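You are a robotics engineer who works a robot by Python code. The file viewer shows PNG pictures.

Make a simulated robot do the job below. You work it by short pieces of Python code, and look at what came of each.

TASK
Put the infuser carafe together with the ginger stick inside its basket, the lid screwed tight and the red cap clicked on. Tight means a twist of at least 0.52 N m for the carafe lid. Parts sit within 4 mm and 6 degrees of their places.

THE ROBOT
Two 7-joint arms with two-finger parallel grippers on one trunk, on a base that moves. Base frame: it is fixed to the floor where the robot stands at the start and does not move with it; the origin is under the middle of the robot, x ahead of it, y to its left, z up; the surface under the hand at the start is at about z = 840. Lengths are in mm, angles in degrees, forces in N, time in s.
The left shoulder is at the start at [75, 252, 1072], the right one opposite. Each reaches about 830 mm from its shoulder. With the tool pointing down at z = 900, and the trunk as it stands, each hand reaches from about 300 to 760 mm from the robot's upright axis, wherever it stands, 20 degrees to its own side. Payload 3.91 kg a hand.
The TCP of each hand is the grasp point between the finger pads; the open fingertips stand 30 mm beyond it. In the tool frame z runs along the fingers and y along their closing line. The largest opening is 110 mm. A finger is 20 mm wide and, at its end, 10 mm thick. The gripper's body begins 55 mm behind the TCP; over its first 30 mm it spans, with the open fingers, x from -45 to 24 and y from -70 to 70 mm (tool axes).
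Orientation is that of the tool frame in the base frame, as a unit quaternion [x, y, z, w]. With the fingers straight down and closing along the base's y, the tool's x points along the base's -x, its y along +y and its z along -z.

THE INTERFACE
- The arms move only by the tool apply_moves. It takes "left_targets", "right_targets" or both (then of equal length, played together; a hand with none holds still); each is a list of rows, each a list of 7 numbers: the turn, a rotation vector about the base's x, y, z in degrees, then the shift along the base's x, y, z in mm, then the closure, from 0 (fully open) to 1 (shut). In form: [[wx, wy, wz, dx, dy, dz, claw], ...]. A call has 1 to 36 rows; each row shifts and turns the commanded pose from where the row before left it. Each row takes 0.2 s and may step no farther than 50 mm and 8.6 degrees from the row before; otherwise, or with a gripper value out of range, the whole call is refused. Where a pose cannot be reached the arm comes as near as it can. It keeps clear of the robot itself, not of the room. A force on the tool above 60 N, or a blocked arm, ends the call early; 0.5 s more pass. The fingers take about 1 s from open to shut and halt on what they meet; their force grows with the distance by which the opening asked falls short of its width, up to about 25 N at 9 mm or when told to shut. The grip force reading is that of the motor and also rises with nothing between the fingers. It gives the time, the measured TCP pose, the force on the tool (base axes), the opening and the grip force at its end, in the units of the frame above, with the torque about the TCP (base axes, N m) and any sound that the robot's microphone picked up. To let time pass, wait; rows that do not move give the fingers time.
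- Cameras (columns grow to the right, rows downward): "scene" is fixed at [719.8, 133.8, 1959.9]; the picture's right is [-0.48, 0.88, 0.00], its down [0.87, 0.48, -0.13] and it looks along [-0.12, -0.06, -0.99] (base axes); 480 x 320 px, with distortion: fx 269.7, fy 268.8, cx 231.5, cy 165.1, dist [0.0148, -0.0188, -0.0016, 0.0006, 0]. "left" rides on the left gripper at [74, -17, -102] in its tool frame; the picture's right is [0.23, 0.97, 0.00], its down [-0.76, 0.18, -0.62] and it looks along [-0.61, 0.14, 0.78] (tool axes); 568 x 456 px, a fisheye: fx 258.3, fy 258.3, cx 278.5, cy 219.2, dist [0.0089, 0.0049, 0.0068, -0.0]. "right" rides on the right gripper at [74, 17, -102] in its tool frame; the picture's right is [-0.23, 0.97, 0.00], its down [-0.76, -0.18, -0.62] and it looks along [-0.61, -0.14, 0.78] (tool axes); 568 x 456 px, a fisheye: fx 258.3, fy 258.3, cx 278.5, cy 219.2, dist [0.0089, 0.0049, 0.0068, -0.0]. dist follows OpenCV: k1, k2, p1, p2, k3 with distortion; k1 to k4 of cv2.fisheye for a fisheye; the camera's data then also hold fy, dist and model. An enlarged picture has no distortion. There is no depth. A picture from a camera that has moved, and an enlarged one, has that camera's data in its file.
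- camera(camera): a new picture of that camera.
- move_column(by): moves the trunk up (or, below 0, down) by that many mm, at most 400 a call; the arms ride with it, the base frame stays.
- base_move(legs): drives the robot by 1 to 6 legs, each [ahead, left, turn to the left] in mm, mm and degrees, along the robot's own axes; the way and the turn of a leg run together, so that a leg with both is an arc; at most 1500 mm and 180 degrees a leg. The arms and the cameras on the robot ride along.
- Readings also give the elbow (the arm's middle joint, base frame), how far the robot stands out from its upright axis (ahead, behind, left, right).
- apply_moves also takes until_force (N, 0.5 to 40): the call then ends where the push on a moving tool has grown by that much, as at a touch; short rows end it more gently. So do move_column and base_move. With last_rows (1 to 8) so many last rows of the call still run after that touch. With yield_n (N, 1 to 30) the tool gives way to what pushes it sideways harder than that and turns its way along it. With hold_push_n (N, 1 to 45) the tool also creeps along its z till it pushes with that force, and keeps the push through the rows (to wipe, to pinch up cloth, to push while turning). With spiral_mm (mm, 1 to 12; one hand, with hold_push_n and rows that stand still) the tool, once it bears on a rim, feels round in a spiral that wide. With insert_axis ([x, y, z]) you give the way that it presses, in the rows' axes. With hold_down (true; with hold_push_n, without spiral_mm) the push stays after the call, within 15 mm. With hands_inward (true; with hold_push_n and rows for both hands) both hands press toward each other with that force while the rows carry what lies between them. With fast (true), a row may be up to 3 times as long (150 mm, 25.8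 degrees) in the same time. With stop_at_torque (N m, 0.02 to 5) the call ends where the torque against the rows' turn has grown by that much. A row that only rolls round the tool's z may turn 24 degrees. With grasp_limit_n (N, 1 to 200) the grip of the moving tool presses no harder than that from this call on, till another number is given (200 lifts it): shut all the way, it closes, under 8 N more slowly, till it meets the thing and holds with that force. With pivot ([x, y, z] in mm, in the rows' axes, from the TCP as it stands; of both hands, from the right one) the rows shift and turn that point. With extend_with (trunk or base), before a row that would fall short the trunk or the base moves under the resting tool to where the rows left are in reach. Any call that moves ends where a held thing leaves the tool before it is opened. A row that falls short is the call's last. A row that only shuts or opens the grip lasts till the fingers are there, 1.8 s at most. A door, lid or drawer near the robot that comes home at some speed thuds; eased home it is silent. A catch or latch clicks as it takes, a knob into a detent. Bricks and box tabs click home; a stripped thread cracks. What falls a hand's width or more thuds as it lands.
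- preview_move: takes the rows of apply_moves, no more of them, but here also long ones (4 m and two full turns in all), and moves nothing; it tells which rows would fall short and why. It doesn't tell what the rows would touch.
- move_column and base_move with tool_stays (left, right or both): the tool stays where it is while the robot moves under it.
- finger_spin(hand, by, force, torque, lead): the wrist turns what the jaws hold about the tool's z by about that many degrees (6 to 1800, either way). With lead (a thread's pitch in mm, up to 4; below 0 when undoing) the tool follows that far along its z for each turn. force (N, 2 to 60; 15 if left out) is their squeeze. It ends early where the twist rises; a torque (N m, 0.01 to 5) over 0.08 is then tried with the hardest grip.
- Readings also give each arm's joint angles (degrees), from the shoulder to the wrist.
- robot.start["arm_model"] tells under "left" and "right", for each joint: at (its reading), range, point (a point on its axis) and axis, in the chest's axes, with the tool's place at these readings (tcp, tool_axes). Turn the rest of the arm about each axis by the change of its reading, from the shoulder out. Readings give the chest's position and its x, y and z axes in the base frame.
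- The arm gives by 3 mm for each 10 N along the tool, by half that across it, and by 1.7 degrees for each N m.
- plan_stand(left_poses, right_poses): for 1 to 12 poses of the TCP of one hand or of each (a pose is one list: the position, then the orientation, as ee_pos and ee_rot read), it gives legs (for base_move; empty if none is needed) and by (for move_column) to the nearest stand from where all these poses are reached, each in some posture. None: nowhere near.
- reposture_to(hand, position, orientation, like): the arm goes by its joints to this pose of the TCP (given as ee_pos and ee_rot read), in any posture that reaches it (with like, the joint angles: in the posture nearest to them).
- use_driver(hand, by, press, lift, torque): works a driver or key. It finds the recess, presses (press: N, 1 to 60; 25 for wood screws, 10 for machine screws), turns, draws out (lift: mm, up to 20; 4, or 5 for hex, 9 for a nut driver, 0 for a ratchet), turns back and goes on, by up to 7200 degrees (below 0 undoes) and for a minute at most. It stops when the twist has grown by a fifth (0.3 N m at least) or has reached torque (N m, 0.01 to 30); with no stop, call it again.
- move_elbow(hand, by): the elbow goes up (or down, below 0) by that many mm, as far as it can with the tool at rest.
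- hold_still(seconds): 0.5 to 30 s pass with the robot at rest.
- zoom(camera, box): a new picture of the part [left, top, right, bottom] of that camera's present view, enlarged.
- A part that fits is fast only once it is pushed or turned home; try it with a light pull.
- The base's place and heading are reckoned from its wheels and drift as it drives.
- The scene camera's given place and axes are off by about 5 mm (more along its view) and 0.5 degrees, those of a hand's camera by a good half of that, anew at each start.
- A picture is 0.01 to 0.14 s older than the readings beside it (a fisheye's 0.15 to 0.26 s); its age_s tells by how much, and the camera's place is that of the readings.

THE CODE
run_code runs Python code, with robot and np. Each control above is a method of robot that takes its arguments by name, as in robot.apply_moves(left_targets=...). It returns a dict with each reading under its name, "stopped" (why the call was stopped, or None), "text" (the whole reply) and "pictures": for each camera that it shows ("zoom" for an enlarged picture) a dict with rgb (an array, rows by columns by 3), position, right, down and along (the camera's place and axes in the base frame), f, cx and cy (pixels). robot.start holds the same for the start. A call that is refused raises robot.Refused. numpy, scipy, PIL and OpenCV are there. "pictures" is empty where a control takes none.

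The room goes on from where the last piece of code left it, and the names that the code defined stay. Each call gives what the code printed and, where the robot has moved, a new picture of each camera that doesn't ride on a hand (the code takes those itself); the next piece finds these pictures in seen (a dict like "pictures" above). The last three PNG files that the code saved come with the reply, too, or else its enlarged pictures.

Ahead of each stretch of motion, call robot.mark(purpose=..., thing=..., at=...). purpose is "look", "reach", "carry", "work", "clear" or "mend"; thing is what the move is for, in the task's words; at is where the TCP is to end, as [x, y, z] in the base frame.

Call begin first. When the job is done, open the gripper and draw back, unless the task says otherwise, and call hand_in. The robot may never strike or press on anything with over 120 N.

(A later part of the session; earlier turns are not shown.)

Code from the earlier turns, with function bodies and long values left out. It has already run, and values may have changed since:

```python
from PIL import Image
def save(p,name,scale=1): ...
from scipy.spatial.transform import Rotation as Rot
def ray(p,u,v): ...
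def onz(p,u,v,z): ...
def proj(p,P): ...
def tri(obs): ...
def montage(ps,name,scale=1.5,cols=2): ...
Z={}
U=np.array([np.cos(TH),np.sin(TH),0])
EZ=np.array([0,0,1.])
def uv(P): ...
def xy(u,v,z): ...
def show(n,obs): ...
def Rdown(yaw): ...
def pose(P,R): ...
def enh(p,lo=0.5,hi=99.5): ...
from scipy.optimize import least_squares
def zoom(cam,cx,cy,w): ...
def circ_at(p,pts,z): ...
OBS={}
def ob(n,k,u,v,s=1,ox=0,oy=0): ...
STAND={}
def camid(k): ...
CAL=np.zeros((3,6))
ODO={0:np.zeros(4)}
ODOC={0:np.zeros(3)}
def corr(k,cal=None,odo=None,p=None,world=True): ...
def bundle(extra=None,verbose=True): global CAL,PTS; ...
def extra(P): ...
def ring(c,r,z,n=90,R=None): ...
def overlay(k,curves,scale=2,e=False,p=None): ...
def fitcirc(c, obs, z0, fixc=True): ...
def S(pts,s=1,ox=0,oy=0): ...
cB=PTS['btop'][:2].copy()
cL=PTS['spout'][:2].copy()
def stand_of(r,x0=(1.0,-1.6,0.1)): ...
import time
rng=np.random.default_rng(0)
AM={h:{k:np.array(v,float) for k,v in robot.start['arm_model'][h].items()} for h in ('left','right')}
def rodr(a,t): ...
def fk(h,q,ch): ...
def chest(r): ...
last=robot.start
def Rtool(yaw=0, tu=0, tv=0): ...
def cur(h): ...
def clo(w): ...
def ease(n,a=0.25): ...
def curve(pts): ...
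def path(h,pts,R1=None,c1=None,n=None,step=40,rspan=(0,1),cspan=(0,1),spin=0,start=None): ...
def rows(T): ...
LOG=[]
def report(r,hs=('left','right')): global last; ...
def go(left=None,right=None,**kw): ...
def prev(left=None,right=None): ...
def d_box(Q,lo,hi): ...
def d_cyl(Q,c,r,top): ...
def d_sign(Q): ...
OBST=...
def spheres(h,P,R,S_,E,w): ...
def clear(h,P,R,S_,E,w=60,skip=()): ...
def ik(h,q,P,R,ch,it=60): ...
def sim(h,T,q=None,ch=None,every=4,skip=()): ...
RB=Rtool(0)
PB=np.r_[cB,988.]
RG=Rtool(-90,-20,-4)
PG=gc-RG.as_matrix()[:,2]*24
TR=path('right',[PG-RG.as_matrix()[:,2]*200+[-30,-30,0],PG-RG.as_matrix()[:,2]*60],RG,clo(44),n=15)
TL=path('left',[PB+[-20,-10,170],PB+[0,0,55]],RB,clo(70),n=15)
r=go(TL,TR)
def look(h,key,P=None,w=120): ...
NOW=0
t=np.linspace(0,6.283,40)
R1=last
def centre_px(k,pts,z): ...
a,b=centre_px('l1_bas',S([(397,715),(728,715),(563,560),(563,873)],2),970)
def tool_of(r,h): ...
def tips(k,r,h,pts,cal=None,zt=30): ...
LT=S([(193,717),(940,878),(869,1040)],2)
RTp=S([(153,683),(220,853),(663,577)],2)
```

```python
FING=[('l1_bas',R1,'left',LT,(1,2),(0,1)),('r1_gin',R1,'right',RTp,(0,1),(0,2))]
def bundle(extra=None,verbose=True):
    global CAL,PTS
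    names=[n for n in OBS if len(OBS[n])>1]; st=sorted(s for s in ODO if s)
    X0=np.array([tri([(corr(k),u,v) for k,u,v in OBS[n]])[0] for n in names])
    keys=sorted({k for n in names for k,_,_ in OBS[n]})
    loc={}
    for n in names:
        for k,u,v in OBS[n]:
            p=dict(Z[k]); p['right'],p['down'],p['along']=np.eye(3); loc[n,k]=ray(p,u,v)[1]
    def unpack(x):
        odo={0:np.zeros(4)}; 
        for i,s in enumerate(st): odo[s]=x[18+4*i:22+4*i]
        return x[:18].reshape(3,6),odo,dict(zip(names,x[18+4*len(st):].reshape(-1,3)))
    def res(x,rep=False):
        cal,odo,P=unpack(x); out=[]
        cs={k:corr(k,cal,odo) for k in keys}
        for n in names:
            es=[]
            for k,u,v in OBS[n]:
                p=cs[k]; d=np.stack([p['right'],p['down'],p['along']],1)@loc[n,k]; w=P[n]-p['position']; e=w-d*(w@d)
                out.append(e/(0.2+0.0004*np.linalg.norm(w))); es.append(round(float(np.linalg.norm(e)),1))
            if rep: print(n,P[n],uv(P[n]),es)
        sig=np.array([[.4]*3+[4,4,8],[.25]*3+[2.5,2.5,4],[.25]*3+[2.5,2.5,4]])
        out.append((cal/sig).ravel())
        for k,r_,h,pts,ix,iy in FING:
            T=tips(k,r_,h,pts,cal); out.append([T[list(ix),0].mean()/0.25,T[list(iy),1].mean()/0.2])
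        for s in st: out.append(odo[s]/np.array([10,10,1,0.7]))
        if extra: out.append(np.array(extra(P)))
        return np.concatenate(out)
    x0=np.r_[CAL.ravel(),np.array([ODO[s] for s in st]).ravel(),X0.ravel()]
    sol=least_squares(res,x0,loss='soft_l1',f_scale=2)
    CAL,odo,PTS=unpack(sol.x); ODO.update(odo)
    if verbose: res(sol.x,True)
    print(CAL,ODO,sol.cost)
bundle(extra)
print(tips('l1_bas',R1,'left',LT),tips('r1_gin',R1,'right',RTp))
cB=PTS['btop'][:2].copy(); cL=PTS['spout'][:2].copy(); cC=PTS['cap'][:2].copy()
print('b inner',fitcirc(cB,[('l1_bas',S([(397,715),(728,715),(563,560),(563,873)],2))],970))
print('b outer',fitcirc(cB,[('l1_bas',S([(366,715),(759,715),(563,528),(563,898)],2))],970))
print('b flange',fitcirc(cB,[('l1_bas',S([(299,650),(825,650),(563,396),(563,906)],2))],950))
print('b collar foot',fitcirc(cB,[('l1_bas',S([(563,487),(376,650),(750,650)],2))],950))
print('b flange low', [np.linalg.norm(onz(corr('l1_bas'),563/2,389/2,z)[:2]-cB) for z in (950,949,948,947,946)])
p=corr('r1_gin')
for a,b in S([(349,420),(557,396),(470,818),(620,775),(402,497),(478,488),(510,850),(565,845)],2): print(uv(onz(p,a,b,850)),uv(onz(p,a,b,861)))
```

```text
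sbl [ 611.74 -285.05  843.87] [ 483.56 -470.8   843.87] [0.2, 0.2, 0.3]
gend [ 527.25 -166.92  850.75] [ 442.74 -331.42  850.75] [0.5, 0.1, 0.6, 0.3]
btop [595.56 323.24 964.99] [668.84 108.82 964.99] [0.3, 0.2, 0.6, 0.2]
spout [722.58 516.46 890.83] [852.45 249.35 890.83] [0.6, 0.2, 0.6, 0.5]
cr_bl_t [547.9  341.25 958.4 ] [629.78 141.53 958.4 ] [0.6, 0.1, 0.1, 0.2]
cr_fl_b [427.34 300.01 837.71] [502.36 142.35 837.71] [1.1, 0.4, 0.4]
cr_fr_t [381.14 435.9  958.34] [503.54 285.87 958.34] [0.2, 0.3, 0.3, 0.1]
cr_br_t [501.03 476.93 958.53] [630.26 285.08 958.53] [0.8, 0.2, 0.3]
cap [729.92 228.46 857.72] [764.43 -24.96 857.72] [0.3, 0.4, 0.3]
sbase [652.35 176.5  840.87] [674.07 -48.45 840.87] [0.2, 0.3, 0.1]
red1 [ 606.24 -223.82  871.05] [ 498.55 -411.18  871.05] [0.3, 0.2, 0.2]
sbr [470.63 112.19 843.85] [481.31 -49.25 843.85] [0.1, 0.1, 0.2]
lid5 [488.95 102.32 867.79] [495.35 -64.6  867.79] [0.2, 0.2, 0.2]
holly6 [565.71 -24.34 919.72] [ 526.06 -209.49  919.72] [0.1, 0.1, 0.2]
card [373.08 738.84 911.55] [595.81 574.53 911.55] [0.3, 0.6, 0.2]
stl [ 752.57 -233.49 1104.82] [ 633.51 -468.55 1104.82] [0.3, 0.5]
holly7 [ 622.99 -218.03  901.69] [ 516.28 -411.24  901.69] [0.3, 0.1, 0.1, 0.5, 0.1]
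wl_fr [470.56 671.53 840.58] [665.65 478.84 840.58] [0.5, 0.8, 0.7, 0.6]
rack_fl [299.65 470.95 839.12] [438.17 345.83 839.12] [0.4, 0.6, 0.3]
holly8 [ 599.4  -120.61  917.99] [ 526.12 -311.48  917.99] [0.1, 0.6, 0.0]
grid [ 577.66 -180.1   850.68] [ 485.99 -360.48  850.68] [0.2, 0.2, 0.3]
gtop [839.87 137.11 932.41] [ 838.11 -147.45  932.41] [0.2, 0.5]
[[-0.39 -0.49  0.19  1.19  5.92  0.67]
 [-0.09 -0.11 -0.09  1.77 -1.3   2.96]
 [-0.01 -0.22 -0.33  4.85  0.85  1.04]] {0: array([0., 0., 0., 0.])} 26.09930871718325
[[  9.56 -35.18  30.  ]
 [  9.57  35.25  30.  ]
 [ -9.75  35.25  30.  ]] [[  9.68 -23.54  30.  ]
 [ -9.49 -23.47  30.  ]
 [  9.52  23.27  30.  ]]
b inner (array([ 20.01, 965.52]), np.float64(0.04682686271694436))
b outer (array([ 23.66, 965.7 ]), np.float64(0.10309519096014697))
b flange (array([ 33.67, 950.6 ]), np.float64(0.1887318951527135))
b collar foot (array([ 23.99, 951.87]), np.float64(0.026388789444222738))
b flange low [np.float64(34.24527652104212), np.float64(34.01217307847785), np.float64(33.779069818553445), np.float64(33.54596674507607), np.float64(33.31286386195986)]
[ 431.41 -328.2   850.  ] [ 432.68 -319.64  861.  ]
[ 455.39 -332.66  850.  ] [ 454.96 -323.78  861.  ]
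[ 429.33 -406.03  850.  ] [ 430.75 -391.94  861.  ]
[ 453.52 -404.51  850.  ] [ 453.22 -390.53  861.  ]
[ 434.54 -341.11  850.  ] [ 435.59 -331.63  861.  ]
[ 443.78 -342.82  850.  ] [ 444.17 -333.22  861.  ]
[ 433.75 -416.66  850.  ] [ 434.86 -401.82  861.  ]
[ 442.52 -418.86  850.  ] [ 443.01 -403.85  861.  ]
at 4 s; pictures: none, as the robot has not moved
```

```python
TZ=838.
def d_sign(Q):
    a=np.array([.5,0,.866]); nrm=np.array([.866,0,-.5]); D=Q-np.array([482.5,0,844])
    return d_box(np.c_[D@a,D[:,1],D@nrm],[0,-470,0],[301,-49,5])
OBST.update({'sign':d_sign,'table':lambda Q:d_box(Q,[343,-775,780],[945,652,838]),'crate':lambda Q:d_box(Q,[502,141,838],[631,286,959]),
 'red':lambda Q:d_cyl(Q,[692,-603],23,935),'orange':lambda Q:d_cyl(Q,[786,-656],23,935),'green':lambda Q:d_cyl(Q,[838,-147],23,935),'yellow':lambda Q:d_cyl(Q,[760,264],23,935),
 'carafe':lambda Q:np.minimum(d_cyl(Q,[838,-321],48,982),d_cyl(Q,[838,-321],39,1030))})
PB=np.r_[cB,982.8]
zg=RG.as_matrix()[:,2]; gc=xy(442.8,-341,850.5); PG=gc-zg*24.8; print(uv(PG))
TL=path('left',[PB+[0,0,28],PB],RB,n=7); TR=path('right',[PG-zg*30,PG],RG,n=7)
robot.mark(purpose='reach',thing='basket (left hand) and ginger stick (right hand)',at=[float(x) for x in PB])
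r=go(TL,TR)
if r['stopped'] is None and np.linalg.norm(r['left_force'])<4 and np.linalg.norm(r['right_force'])<4:
    r=go([[0]*6+[1]],[[0]*6+[1]],grasp_limit_n=20)
look('left','l2_bas',np.r_[cB,955],190); look('right','r2_gin',xy(443,-355,852),160); R2=last
Image.fromarray(overlay('l2_bas',[ring(cB,20,965.6),ring(cB,23.66,965.6),ring(cB,33.67,950.7)],1.6)).save('a.png')
save(Z['r2_gin'],'b.png',1.6)
```

```text
[ 441.17 -332.52  873.75]
t 5.4 stopped None chest [57.8, -0.4, 1083.3] {"left joints allow a turn about the tool's z of": [220.0, -120.0], "right joints allow a turn about the tool's z of": [210.0, -140.0]}
left [668.88 108.54 982.4 ] F [0.7, 1.2, 0.0] T [-0.02, 0.01, 0.01] w 69.2 gf 0.0 q [139.8, 44.4, -102.0, 78.3, 102.4, -93.4, 52.4] elb [ 457.31  331.35 1146.6 ]
right [ 440.28 -332.55  873.7 ] F [0.7, -0.1, 0.2] T [0.0, -0.02, -0.01] w 45.2 gf 0.1 q [136.3, 27.9, -112.0, 104.5, -95.9, 86.5, -33.1] elb [ 227.36 -484.87 1139.2 ]
t 6.3 stopped None chest [57.8, -0.5, 1083.3] {'left_mean force': [0.03, 0.03, 0.03], 'right_mean force': [-0.17, 0.29, 0.3], "left joints allow a turn about the tool's z of": [220.0, -120.0], "right joints allow a turn about the tool's z of": [210.0, -140.0]}
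left [668.88 108.54 982.4 ] F [0.6, 0.0, 0.0] T [-0.01, -0.02, -0.03] w 64.0 gf 19.1 q [139.8, 44.4, -102.0, 78.3, 102.4, -93.4, 52.4] elb [ 456.18  331.75 1145.7 ]
right [ 440.25 -332.64  873.6 ] F [-0.6, 0.2, -0.5] T [-0.03, 0.0, 0.02] w 23.2 gf 18.5 q [136.2, 27.9, -112.0, 104.5, -95.9, 86.5, -33.1] elb [ 228.6  -486.47 1141.5 ]
at 6 s; pictures: scene, a.png, b.png
```

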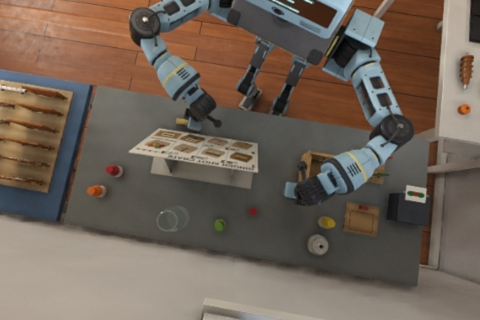

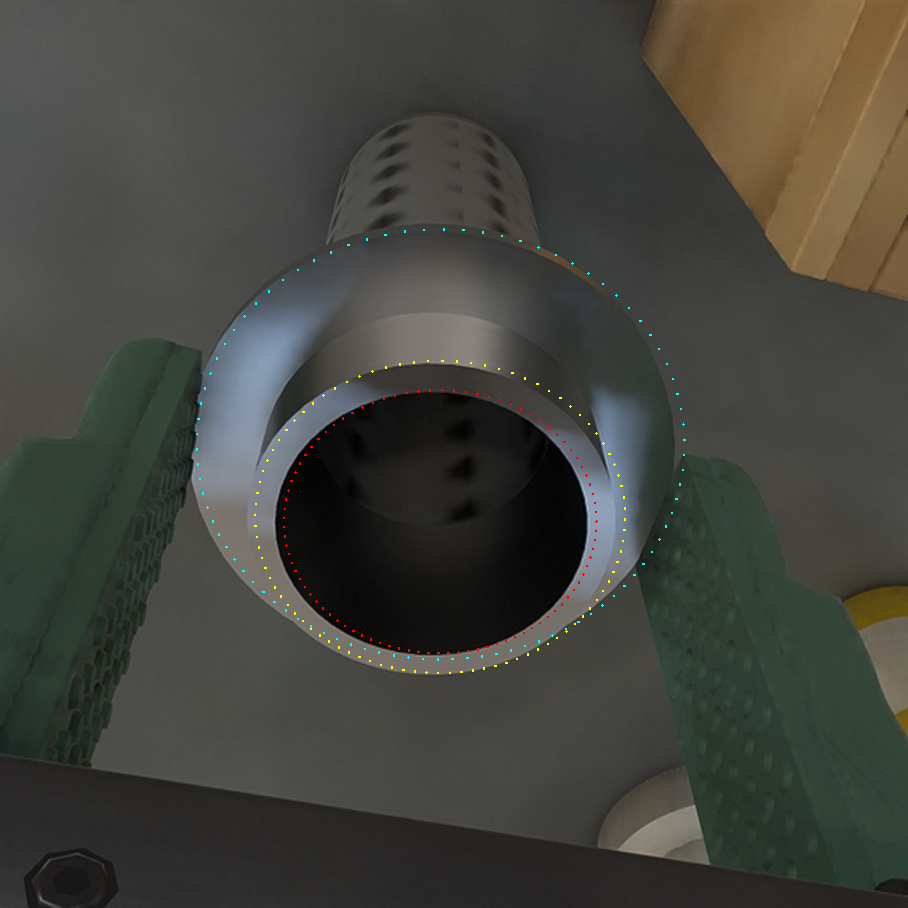

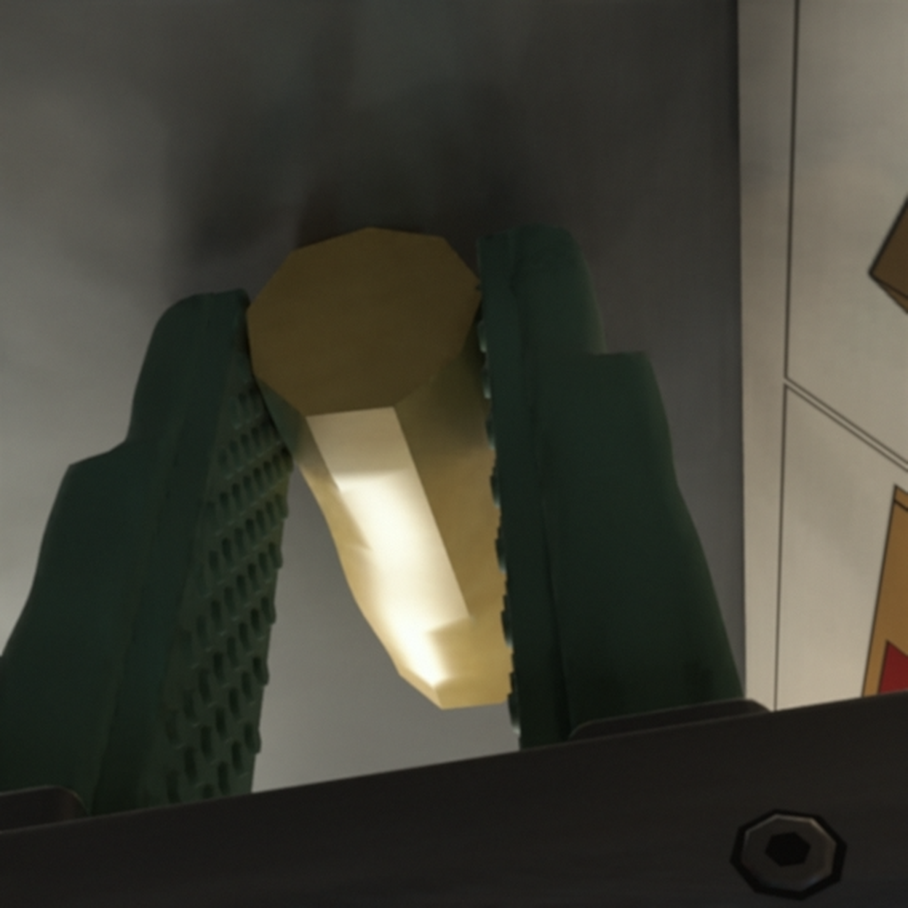

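```python
robot.mark(purpose='mend',thing='basket',at=[float(x) for x in PB+[0,0,3.6]])
r=go(left=[[0]*6+[clo(70)],[0,0,0,0,0,0,clo(70)],[0,0,0,0,0,4,clo(70)],[0,0,0,0,0,0,clo(70)],[0]*6+[1]])
look('left','l3_bas',np.r_[cB,955],190); R3=last
Image.fromarray(overlay('l3_bas',[ring(cB,20,965.6),ring(cB,23.66,965.6),ring(cB,33.67,950.7),ring(cB,21.5,839)],2)).save('a.png')
```

```text
t 9.0 stopped None chest [57.8, -0.5, 1083.3] {'left_mean force': [0.1, 0.02, -0.12], 'right_mean force': [0.0, -0.04, -0.17], "left joints allow a turn about the tool's z of": [220.0, -120.0]}
left [668.44 108.49 986.5 ] F [0.4, -0.6, 0.3] T [0.0, 0.01, 0.0] w 45.2 gf 19.9 q [140.1, 44.3, -101.8, 78.1, 102.5, -93.9, 52.3] elb [ 458.06  330.14 1147.8 ]
right [ 440.25 -332.64  873.6 ] F [-0.2, -0.4, 0.6] T [0.04, -0.03, 0.0] w 23.2 gf 18.7 q [136.2, 27.9, -112.0, 104.5, -95.8, 86.5, -33.1] elb [ 227.17 -482.37 1139.8 ]
at 9 s; pictures: scene, a.png
```

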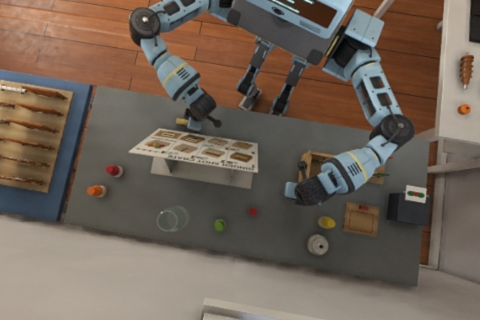

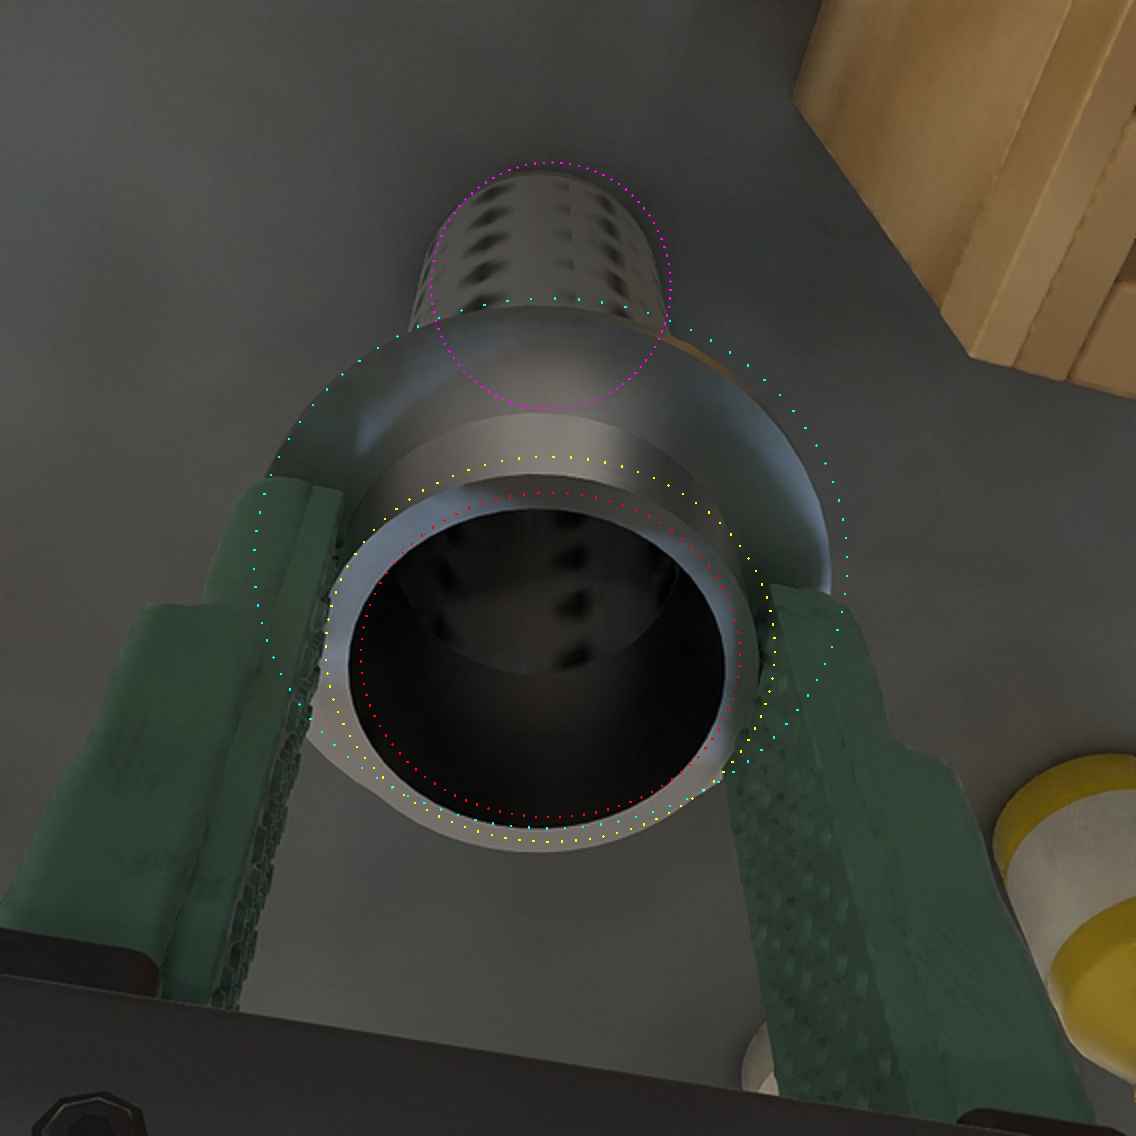

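```python
for l in LOG: print(l['chest position'],l['chest axes'][2],l['trunk travel left (down, up)'])
def chest_guess(u_,v_,hd,by):
    s=np.sqrt(max(0,(179-by+10)/189)); pit=31.6*s; Rz=Rot.from_euler('z',hd,degrees=True)
    return xy(u_,v_,0)+Rz.apply([57*s,1,1083+by]),(Rz*Rot.from_euler('y',pit,degrees=True)).as_matrix()
CAR=xy(838,-321,0)
def Rhold(az=0,tilt=72): return Rot.from_euler('z',az,degrees=True)*Rtool(-90,tilt)
def elbows(h,S_,W,sw):
    d=W-S_; L=np.linalg.norm(d); d=d/L
    if L>642: return None
    a=(334.2**2-308.7**2+L*L)/(2*L); rr=np.sqrt(334.2**2-a*a); out=np.cross(EZ,d); out/=np.linalg.norm(out); up=np.cross(d,out); out*=1 if h=='left' else -1
    return S_+a*d+rr*(np.cos(np.radians(sw))*out+np.sin(np.radians(sw))*up)
def evalstand(ch,sws=(0,30,60)):
    for n,h,P,R,w in [('basket hi','left',CAR+[0,0,1190],Rtool(0),47),('lid pick','left',xy(852.5,249,890),Rtool(0),75),('cap pick','left',xy(764,-25,873),Rtool(-90,-20),50),
                    ('screw','left',CAR+[0,0,1062],Rtool(0),60),('hold','right',CAR+[0,0,932]-Rhold(-10).apply([0,0,18]),Rhold(-10),105),('drop','right',CAR+[0,0,1062]-Rhold(-10).apply([0,0,25]),Rhold(-10),25)]:
        S_=ch[0]+ch[1]@AM[h]['point'][1]; R=R.as_matrix(); W=P-190*R[:,2]; L=np.linalg.norm(W-S_); o=[]
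        for sw in sws:
            E=elbows(h,S_,W,sw)
            if E is not None: o.append([c for c in clear(h,P,R,S_,E,w) if c[1] in('upper','fore','neck')][0])
        print('  ',n,round(L),o)
for st in [(250,-330,12,100),(250,-330,12,130),(260,-310,15,120),(240,-350,8,120)]:
    print(st); evalstand(chest_guess(*st))
```

```text
[57.9, -0.5, 1082.7] [0.5245, 0.0, 0.8514] [-336.0, 179.0]
[57.8, -0.4, 1083.3] [0.5239, 0.0001, 0.8518] [-336.0, 179.0]
[57.8, -0.5, 1083.3] [0.524, 0.0, 0.8517] [-336.0, 179.0]
[57.8, -0.5, 1083.3] [0.524, 0.0, 0.8517] [-336.0, 179.0]
(250, -330, 12, 100)
   basket hi 588 [(104, 'upper', 'sign'), (151, 'upper', 'sign'), (185, 'upper', 'sign')]
   lid pick 621 [(69, 'neck', 'yellow'), (69, 'neck', 'yellow'), (69, 'neck', 'yellow')]
   cap pick 460 [(53, 'fore', 'crate'), (73, 'fore', 'sign'), (62, 'fore', 'sign')]
   screw 557 [(48, 'upper', 'sign'), (114, 'upper', 'sign'), (120, 'neck', 'carafe')]
   hold 562 [(21, 'fore', 'red'), (44, 'fore', 'red'), (51, 'fore', 'sign')]
   drop 533 [(84, 'fore', 'sign'), (87, 'fore', 'sign'), (83, 'fore', 'sign')]
(250, -330, 12, 130)
   basket hi 584 [(122, 'upper', 'sign'), (172, 'upper', 'sign'), (206, 'upper', 'sign')]
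   lid pick 631 [(69, 'neck', 'yellow'), (69, 'neck', 'yellow'), (69, 'neck', 'yellow')]
   cap pick 476 [(60, 'fore', 'crate'), (72, 'fore', 'sign'), (63, 'fore', 'sign')]
   screw 560 [(66, 'upper', 'sign'), (120, 'neck', 'carafe'), (120, 'neck', 'carafe')]
   hold 579 [(27, 'fore', 'red'), (47, 'fore', 'red'), (47, 'fore', 'sign')]
   drop 543 [(82, 'fore', 'sign'), (87, 'fore', 'sign'), (84, 'fore', 'sign')]
(260, -310, 15, 120)
   basket hi 598 [(117, 'upper', 'sign'), (162, 'upper', 'sign'), (194, 'upper', 'sign')]
   lid pick 617 [(69, 'neck', 'yellow'), (69, 'neck', 'yellow'), (69, 'neck', 'yellow')]
   cap pick 467 [(57, 'fore', 'crate'), (77, 'fore', 'sign'), (67, 'fore', 'sign')]
   screw 571 [(60, 'upper', 'sign'), (120, 'neck', 'carafe'), (120, 'neck', 'carafe')]
   hold 549 [(24, 'fore', 'red'), (49, 'fore', 'red'), (51, 'neck', 'carafe')]
   drop 514 [(86, 'fore', 'sign'), (91, 'fore', 'sign'), (88, 'fore', 'sign')]
(240, -350, 8, 120)
   basket hi 569 [(114, 'upper', 'sign'), (168, 'upper', 'sign'), (203, 'upper', 'sign')]
   lid pick 636 [(69, 'neck', 'yellow'), (69, 'neck', 'yellow'), (69, 'neck', 'yellow')]
   cap pick 472 [(60, 'fore', 'crate'), (67, 'fore', 'sign'), (58, 'fore', 'sign')]
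   screw 541 [(60, 'upper', 'sign'), (120, 'neck', 'carafe'), (120, 'neck', 'carafe')]
   hold 602 [(25, 'fore', 'red'), (42, 'fore', 'red'), (40, 'fore', 'sign')]
   drop 570 [(76, 'fore', 'sign'), (80, 'fore', 'sign'), (76, 'fore', 'sign')]
at 9 s; pictures: none, as the robot has not moved
```

```python
robot.mark(purpose='carry',thing='basket and ginger stick',at=[float(x) for x in CAR+[0,0,1215]])
r=robot.move_column(by=100); report(r); print(r['chest axes'],r['stands out'],r['trunk travel left (down, up)'],r['left_ee_rot'],r['right_ee_rot'])
look('left','l4'); look('right','r4'); R4=last
montage([Z['l4'],Z['r4']],'a.png',1.3)
found={}
t=time.time()
while time.time()-t<20:
    u_=rng.uniform(780,950); v_=rng.uniform(-450,100); z=rng.uniform(950,1200); du=rng.uniform(-80,80)
    r=robot.plan_stand(left_poses=[pose(xy(u_+du,v_+250,z),Rdown(19))],right_poses=[pose(xy(u_-du,v_-250,z),Rdown(19))])
    s=stand_of(r)
    if s is not None: found.setdefault((s[1],s[2]),set()).add((round(s[0][0]),round(s[0][1])))
for k in sorted(found): print(k,sorted(found[k])[::-1])
```

```text
t 10.9 stopped None chest [35.9, -0.8, 1183.4] {}
left [ 669.46  106.86 1086.9 ] F [0.8, 0.3, -0.9] T [-0.02, 0.01, 0.02] w 45.2 gf 19.5 q [105.9, 37.3, -58.2, 70.9, 74.6, -114.0, 48.2] elb [ 457.25  300.55 1157.2 ]
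right [ 441.4  -331.77  973.5 ] F [-0.1, 0.7, -0.2] T [-0.02, 0.0, 0.0] w 23.2 gf 18.1 q [114.1, 29.1, -95.9, 99.1, -105.3, 97.5, -38.8] elb [ 210.19 -482.47 1180.3 ]
[[0.9223, 0.0, -0.3866], [0.0, 1.0, 0.0], [0.3866, 0.0, 0.9223]] [647.0, 280.0, 511.0, 453.0] [-436.0, 79.0] [-0.169, 0.986, 0.001, 0.001] [0.576, 0.798, -0.07, 0.162]
(0.1, 0.0) [(259, -171)]
(15.1, 0.0) [(1380, 313), (287, 137), (284, -100), (281, -337)]
(30.1, 0.0) [(262, 66), (259, -171), (256, -408)]
at 11 s; pictures: scene, a.png
```

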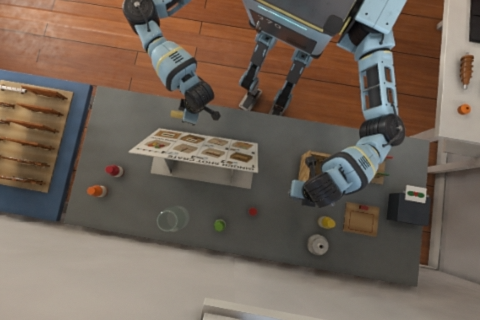

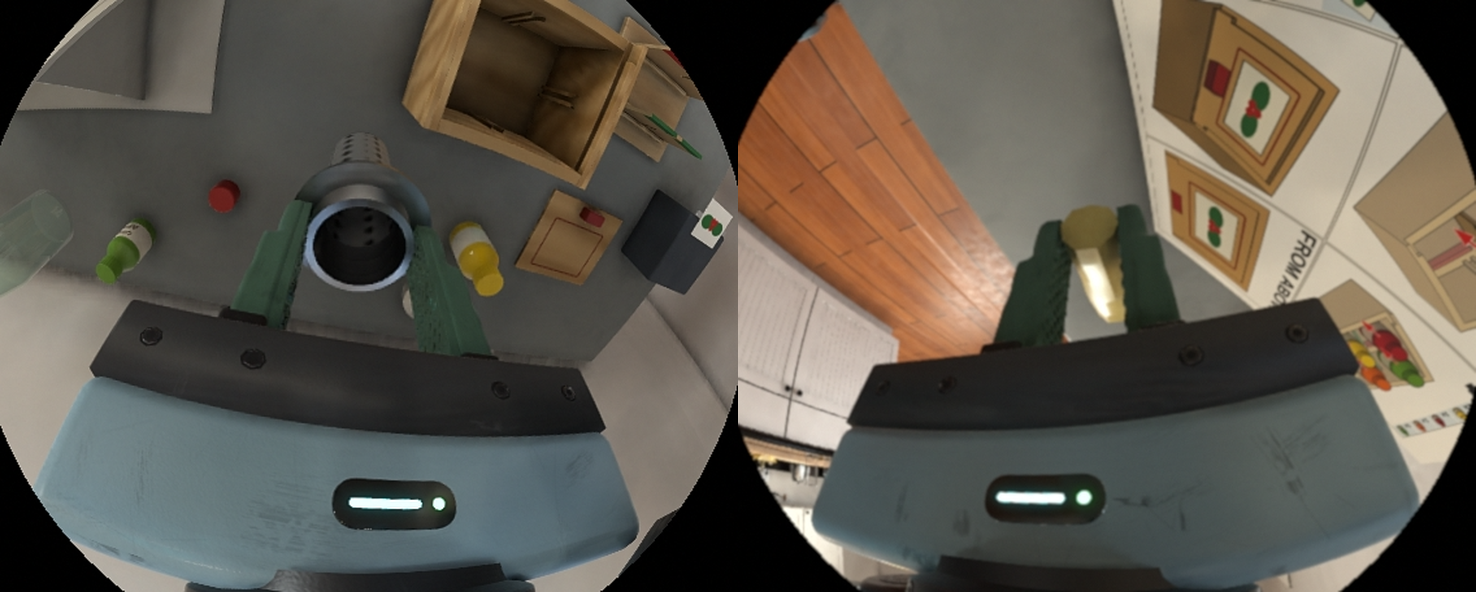

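```python
ST=xy(255,-315,0); HD=14.
x0=np.array([*last['robot x, y, heading'][:2],0]); h0=last['robot x, y, heading'][2]
def drive_tf(s):
    dh=np.radians(HD-h0); al=Rot.from_euler('z',-dh/2).apply(ST-x0)/np.sinc(dh/2/np.pi)
    d=Rot.from_euler('z',dh*s/2).apply(al*s)*np.sinc(dh*s/2/np.pi); Rz=Rot.from_euler('z',dh*s)
    return Rz,(lambda P:Rz.apply(P-x0)+x0+d),Rot.from_euler('z',-h0,degrees=True).apply(al)
RD=Rot.from_rotvec(U*np.pi/2)*RG
print('RD axes',uv(RD.apply([1,0,0])),uv(RD.apply([0,0,1])))
Rzz=lambda a:Rot.from_euler('z',a,degrees=True)
TL=path('left',[xy(640,70,1225)],Rtool(-14),n=16); TR=path('right',[xy(440,-335,1130),xy(480,-360,1220)],Rzz(-20)*RD,n=16)
print(np.abs(np.array(rows(TR))).max(0),np.linalg.norm(np.array(rows(TR))[:,:3],axis=1).max())
qL=sim('left',TL); qR=sim('right',TR); prev(TL,TR)
ch=chest(last)
for s in np.linspace(0,1,6):
    Rz,f,al=drive_tf(s); c2=(f(ch[0]),Rz.as_matrix()@ch[1])
    for h,q in (('left',qL),('right',qR)):
        p,r_,pts,ax=fk(h,q,c2); print(round(s,1),h,uv(p).round(),uv(pts[3]).round(),clear(h,p,r_,pts[1],pts[3],45)[:2])
print(al)
def st_of(h,q,c): p,r_,_,_=fk(h,q,c); return p,Rot.from_matrix(r_)
print('left later')
q=qL
for pts,R_ in [([CAR+[0,0,1200]],Rtool(0)),([CAR+[0,0,1068]],Rtool(0)),([CAR+[0,0,1160],xy(830,0,1170),xy(852,249,1050),xy(852,249,892)],Rtool(130))]:
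    T=path('left',pts,R_,start=st_of('left',q,c2)); q=sim('left',T,q,c2)
print('right later')
q=qR
for pts,R_ in [([xy(838,-360,1200),xy(835,-345,1130)],Rhold(-10,70)),([xy(835,-345,1065)],Rhold(-10,70)),([xy(825,-410,1050),xy(825,-400,950),xy(835,-339,937)],Rhold(-10,72))]:
    T=path('right',pts,R_,start=st_of('right',q,c2)); q=sim('right',T,q,c2,skip=[('fing','carafe')])
```

```text
RD axes [0.02 0.34 0.94] [ 0.07  0.94 -0.34]
[ 7.05  1.16  1.22  6.66  1.62 20.    1.  ] 7.242906399164389
0 [ 669.  107. 1087.] q [ 106.   37.  -58.   71.   75. -114.   48.] e0.000 elb [ 458.  299. 1159.] [(98, 'body', 'sign'), (105, 'fing', 'crate')]
4 [ 664.  100. 1112.] q [ 110.   37.  -61.   71.   78. -115.   47.] e0.000 elb [ 460.  295. 1178.] [(105, 'body', 'sign'), (129, 'fing', 'crate')]
8 [ 655.   88. 1156.] q [ 119.   36.  -69.   69.   86. -115.   45.] e0.000 elb [ 458.  289. 1218.] [(130, 'body', 'sign'), (131, 'fing', 'sign')]
12 [ 645.   77. 1200.] q [ 128.   34.  -77.   65.   93. -115.   41.] e0.000 elb [ 452.  279. 1259.] [(133, 'fing', 'sign'), (161, 'body', 'sign')]
16 [ 640.   70. 1225.] q [ 133.   32.  -81.   62.   97. -115.   38.] e0.000 elb [ 447.  271. 1282.] [(141, 'fing', 'sign'), (183, 'body', 'sign')]
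0 [ 441. -332.  974.] q [ 114.   29.  -96.   99. -105.   98.  -39.] e0.000 elb [ 212. -485. 1180.] [(70, 'body', 'sign'), (74, 'fing', 'sign')]
4 [ 442. -333. 1020.] q [115.  36. -87. 100. -95.  92. -41.] e0.000 elb [ 182. -513. 1186.] [(96, 'fing', 'sign'), (100, 'body', 'sign')]
8 [ 448. -339. 1100.] q [112.  44. -73.  95. -76.  84. -46.] e0.000 elb [ 143. -541. 1182.] [(130, 'fing', 'sign'), (137, 'body', 'sign')]
12 [ 464. -350. 1177.] q [107.  47. -62.  86. -57.  76. -49.] e0.000 elb [ 127. -550. 1167.] [(151, 'body', 'sign'), (155, 'fing', 'sign')]
16 [ 480. -360. 1220.] q [104.  46. -55.  81. -47.  71. -51.] e0.000 elb [ 129. -548. 1153.] [(151, 'body', 'sign'), (164, 'fing', 'sign')]
every row is in reach
0.0 left [ 640.   70. 1225.] [ 447.  271. 1282.] [(124, 'fing', 'sign'), (183, 'body', 'sign')]
0.0 right [ 480. -360. 1220.] [ 129. -548. 1153.] [(148, 'fing', 'sign'), (151, 'body', 'sign')]
0.2 left [ 680.   34. 1225.] [ 478.  225. 1282.] [(109, 'fing', 'sign'), (177, 'body', 'sign')]
0.2 right [ 541. -404. 1220.] [ 200. -609. 1153.] [(109, 'body', 'sign'), (109, 'fing', 'sign')]
0.4 left [ 723.   -1. 1225.] [ 511.  180. 1282.] [(118, 'fing', 'sign'), (184, 'body', 'sign')]
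0.4 right [ 605. -445. 1220.] [ 274. -666. 1153.] [(96, 'fing', 'sign'), (105, 'body', 'sign')]
0.6 left [ 766.  -33. 1225.] [ 546.  137. 1282.] [(149, 'fing', 'sign'), (196, 'fore', 'sign')]
0.6 right [ 671. -482. 1220.] [ 351. -719. 1153.] [(97, 'fing', 'sign'), (115, 'body', 'sign')]
0.8 left [ 812.  -64. 1225.] [ 583.   96. 1282.] [(168, 'upper', 'sign'), (172, 'fore', 'sign')]
0.8 right [ 738. -516. 1220.] [ 430. -769. 1153.] [(124, 'fing', 'sign'), (136, 'body', 'sign')]
1.0 left [ 858.  -92. 1225.] [ 623.   57. 1282.] [(130, 'upper', 'sign'), (145, 'fore', 'sign')]
1.0 right [ 806. -548. 1220.] [ 511. -815. 1153.] [(179, 'fing', 'sign'), (187, 'body', 'sign')]
[ 315.69 -252.89    0.  ]
left later
0 [ 858.  -92. 1225.] q [ 133.   32.  -81.   62.   97. -115.   38.] e0.000 elb [ 623.   57. 1282.] [(130, 'upper', 'sign'), (145, 'fore', 'sign')]
4 [ 848. -206. 1213.] q [ 131.   20.  -81.   62.   99. -112.   50.] e0.000 elb [ 642.   -9. 1283.] [(110, 'upper', 'sign'), (121, 'fore', 'sign')]
8 [ 838. -321. 1200.] q [ 131.    4.  -81.   50.   98. -109.   54.] e0.001 elb [ 645. -104. 1285.] [(109, 'upper', 'sign'), (119, 'fore', 'sign')]
0 [ 838. -321. 1200.] q [ 131.    4.  -81.   50.   98. -109.   54.] e0.000 elb [ 645. -104. 1285.] [(109, 'upper', 'sign'), (119, 'fore', 'sign')]
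4 [ 838. -321. 1084.] q [121.  10. -85.  64.  94. -99.  60.] e0.000 elb [ 662.  -72. 1223.] [(24, 'fing', 'carafe'), (56, 'upper', 'sign')]
5 [ 838. -321. 1068.] q [119.  10. -86.  65.  93. -98.  61.] e0.000 elb [ 663.  -70. 1215.] [(8, 'fing', 'carafe'), (49, 'upper', 'sign')]
0 [ 838. -321. 1068.] q [119.  10. -86.  65.  93. -98.  61.] e0.000 elb [ 663.  -70. 1215.] [(8, 'fing', 'carafe'), (49, 'upper', 'sign')]
4 [ 837. -299. 1125.] q [ 124.   12.  -83.   65.   96. -103.   70.] e0.000 elb [ 659.  -57. 1244.] [(65, 'fing', 'carafe'), (73, 'upper', 'sign')]
8 [ 834. -161. 1165.] q [ 128.   31.  -82.   76.   99. -108.   88.] e0.000 elb [ 633.   52. 1257.] [(109, 'upper', 'sign'), (120, 'fore', 'sign')]
12 [ 834.   -6. 1153.] q [ 128.   49.  -84.   79.   97. -109.   98.] e0.000 elb [ 583.  142. 1241.] [(156, 'upper', 'sign'), (163, 'fore', 'sign')]
16 [ 842.  141. 1101.] q [ 124.   60.  -87.   68.   91. -104.  102.] e0.000 elb [ 546.  185. 1216.] [(176, 'fing', 'yellow'), (180, 'upper', 'sign')]
20 [851. 236. 984.] q [112.  61. -90.  52.  90. -90. 111.] e0.000 elb [ 546.  188. 1175.] [(61, 'fing', 'yellow'), (104, 'body', 'yellow')]
24 [852. 249. 898.] q [103.  58. -90.  44.  93. -80. 121.] e0.001 elb [ 556.  177. 1140.] [(18, 'body', 'yellow'), (30, 'fing', 'table')]
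25 [852. 249. 892.] q [102.  57. -90.  44.  93. -79. 122.] e0.000 elb [ 557.  175. 1137.] [(12, 'body', 'yellow'), (24, 'fing', 'table')]
right later
0 [ 806. -548. 1220.] q [104.  46. -55.  81. -47.  71. -51.] e0.000 elb [ 511. -815. 1153.] [(187, 'body', 'sign'), (198, 'fing', 'sign')]
4 [ 825. -433. 1199.] q [104.  35. -61.  83. -54.  59. -45.] e0.000 elb [ 554. -766. 1148.] [(134, 'body', 'sign'), (168, 'fore', 'sign')]
8 [ 835. -345. 1130.] q [100.  26. -66.  82. -61.  48. -45.] e0.001 elb [ 579. -718. 1118.] [(90, 'fore', 'sign'), (93, 'body', 'carafe')]
0 [ 835. -345. 1130.] q [100.  26. -66.  82. -61.  48. -45.] e0.000 elb [ 579. -718. 1118.] [(90, 'fore', 'sign'), (93, 'body', 'carafe')]
2 [ 835. -345. 1065.] q [ 93.  26. -67.  82. -62.  46. -51.] e0.000 elb [ 570. -717. 1082.] [(53, 'body', 'carafe'), (75, 'fore', 'sign')]
0 [ 835. -345. 1065.] q [ 93.  26. -67.  82. -62.  46. -51.] e0.000 elb [ 570. -717. 1082.] [(53, 'body', 'carafe'), (75, 'fore', 'sign')]
4 [ 825. -401.  983.] q [ 82.  31. -64.  81. -57.  48. -66.] e0.000 elb [ 533. -743. 1034.] [(34, 'fore', 'red'), (47, 'fore', 'orange')]
7 [ 835. -339.  937.] q [ 79.  21. -65.  72. -59.  44. -70.] e0.000 elb [ 549. -691. 1010.] [(-6, 'fore', 'red'), (15, 'body', 'carafe')]
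at 11 s; pictures: scene
```

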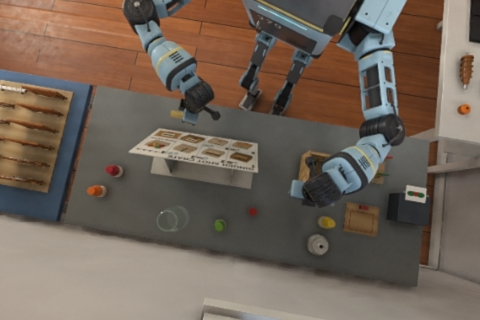

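```python
TL=path('left',[xy(640,70,1225)],Rtool(-14),n=14); TR=path('right',[xy(440,-335,1130),xy(480,-360,1220)],Rzz(-20)*RD,n=14)
print(np.linalg.norm(np.array(rows(TR))[:,:3],axis=1).max())
robot.mark(purpose='carry',thing='basket and ginger stick',at=[float(x) for x in xy(858,-92,1225)])
r=go(TL,TR)
if r['stopped'] is None and r['left_elbow'][2]>1230 and r['right_ee_pos'][2]>1210 and r['left_grip_width']>40 and r['right_grip_width']>18:
    r=robot.base_move(legs=[[float(al[0]),float(al[1]),HD-h0]]); report(r); print(r['robot x, y, heading'],uv([*r['robot x, y, heading'][:2],0]))
    NOW=1; ODO[1]=np.zeros(4); ODOC[1]=np.array([*r['robot x, y, heading'][:2],0.])
look('left','l5'); look('right','r5'); R5=last
save(Z['l5'],'a.png',2); save(Z['r5'],'b.png',2)
```

```text
8.284027381050468
t 14.1 stopped None chest [34.3, 0.3, 1183.5] {"left joints allow a turn about the tool's z of": [210.0, -140.0], "right joints allow a turn about the tool's z of": [270.0, -130.0]}
left [ 640.38   72.11 1222.8 ] F [-0.5, -0.2, 0.2] T [-0.02, -0.02, -0.02] w 45.2 gf 20.0 q [139.8, 32.2, -96.0, 61.7, 106.8, -108.4, 36.4] elb [ 433.7   274.67 1309.8 ]
right [ 478.92 -359.6  1220.3 ] F [0.5, 0.3, 0.2] T [0.05, 0.0, 0.02] w 23.2 gf 18.6 q [103.4, 45.9, -54.9, 81.1, -47.6, 70.9, -50.4] elb [ 129.33 -550.2  1154.7 ]
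t 17.1 stopped None chest [369.1, -207.8, 1184.8] {}
left [ 851.03  -92.97 1226.  ] F [-0.1, 0.0, -0.9] T [0.02, -0.04, 0.03] w 45.2 gf 19.2 q [139.8, 32.2, -96.0, 61.9, 106.8, -108.4, 36.5] elb [ 602.5    54.93 1311.8 ]
right [ 796.96 -552.33 1221.  ] F [0.9, 0.4, -0.1] T [-0.04, 0.0, 0.0] w 23.2 gf 18.4 q [103.4, 45.9, -54.9, 81.0, -47.6, 71.0, -50.5] elb [ 503.54 -816.57 1152.2 ]
[339.1, -214.0, 13.8] [ 249.59 -313.83    0.  ]
at 17 s; pictures: scene, a.png, b.png
```

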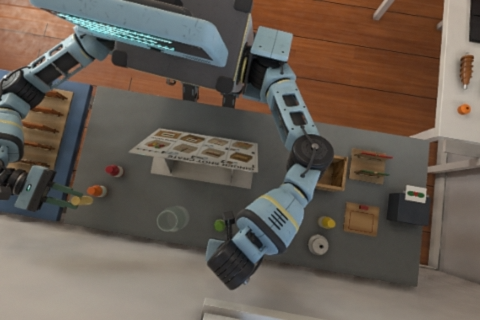

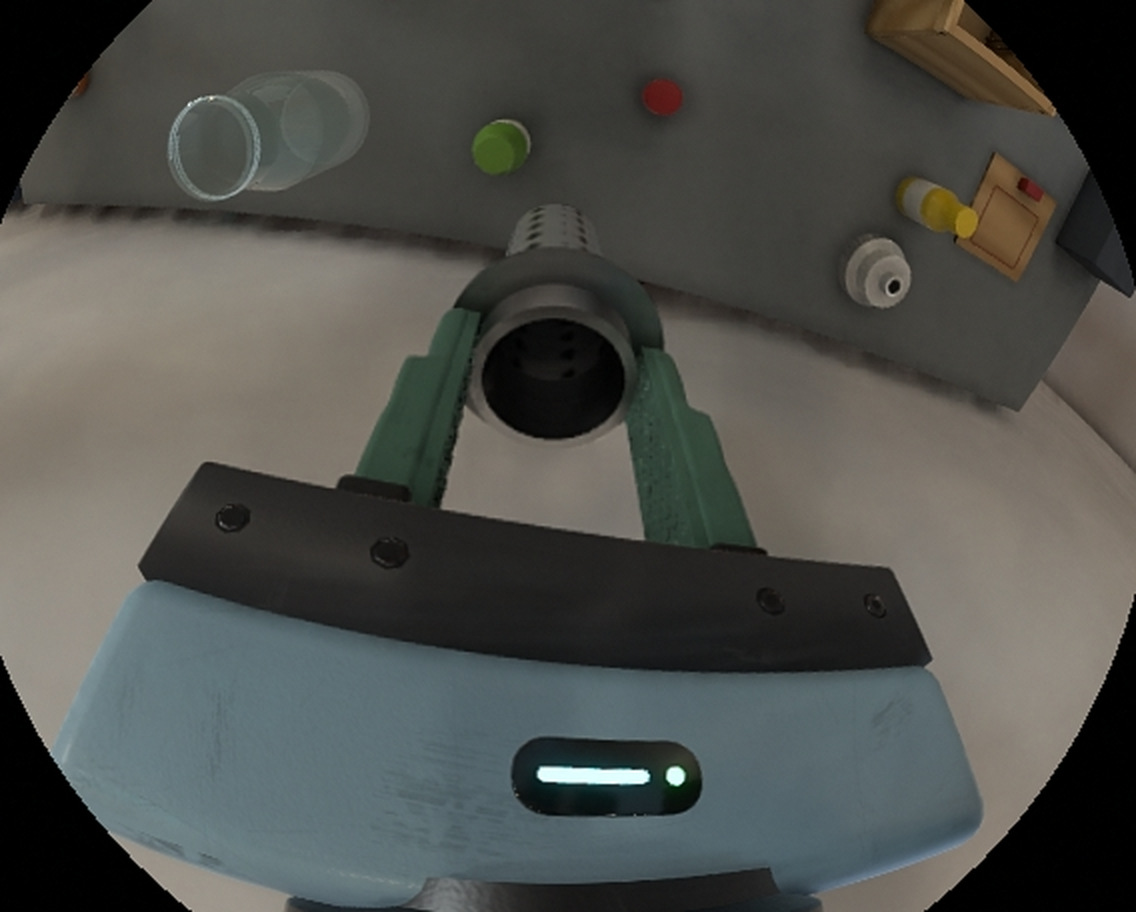

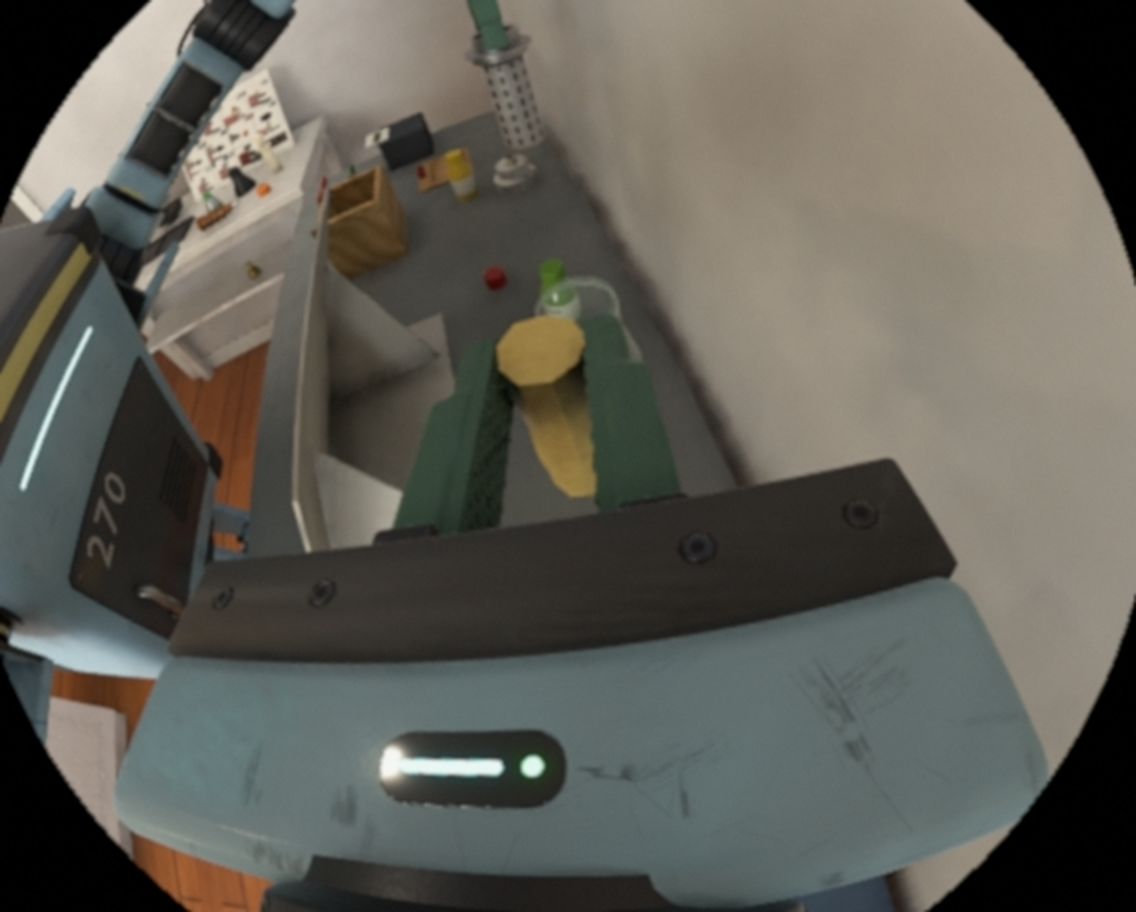

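```python
look('left','l5_car',CAR+[0,0,985],105); look('left','l5_cap',(PTS['cap']+PTS['gtop'])/2,115); look('left','l5_lid',(PTS['spout']*.6+PTS['wl_fr']*.4),100)
look('right','r5_car',(PTS['cap']+PTS['gtop'])/2+[0,0,-5],110); look('right','r5_lid',(PTS['spout']+PTS['cr_bl_t'])/2,95); look('right','r5_bas',np.array(last['left_ee_pos'])-[0,0,80],75)
Image.fromarray(enh(Z['l5_car'])).resize((1420,1420),Image.BICUBIC).save('a.png')
montage([Z['l5_cap'],Z['l5_lid'],Z['r5_car'],Z['r5_lid']],'b.png',1.25)
save(Z['r5_bas'],'c.png',2)
```

```text
at 17 s; pictures: a.png, b.png, c.png
```

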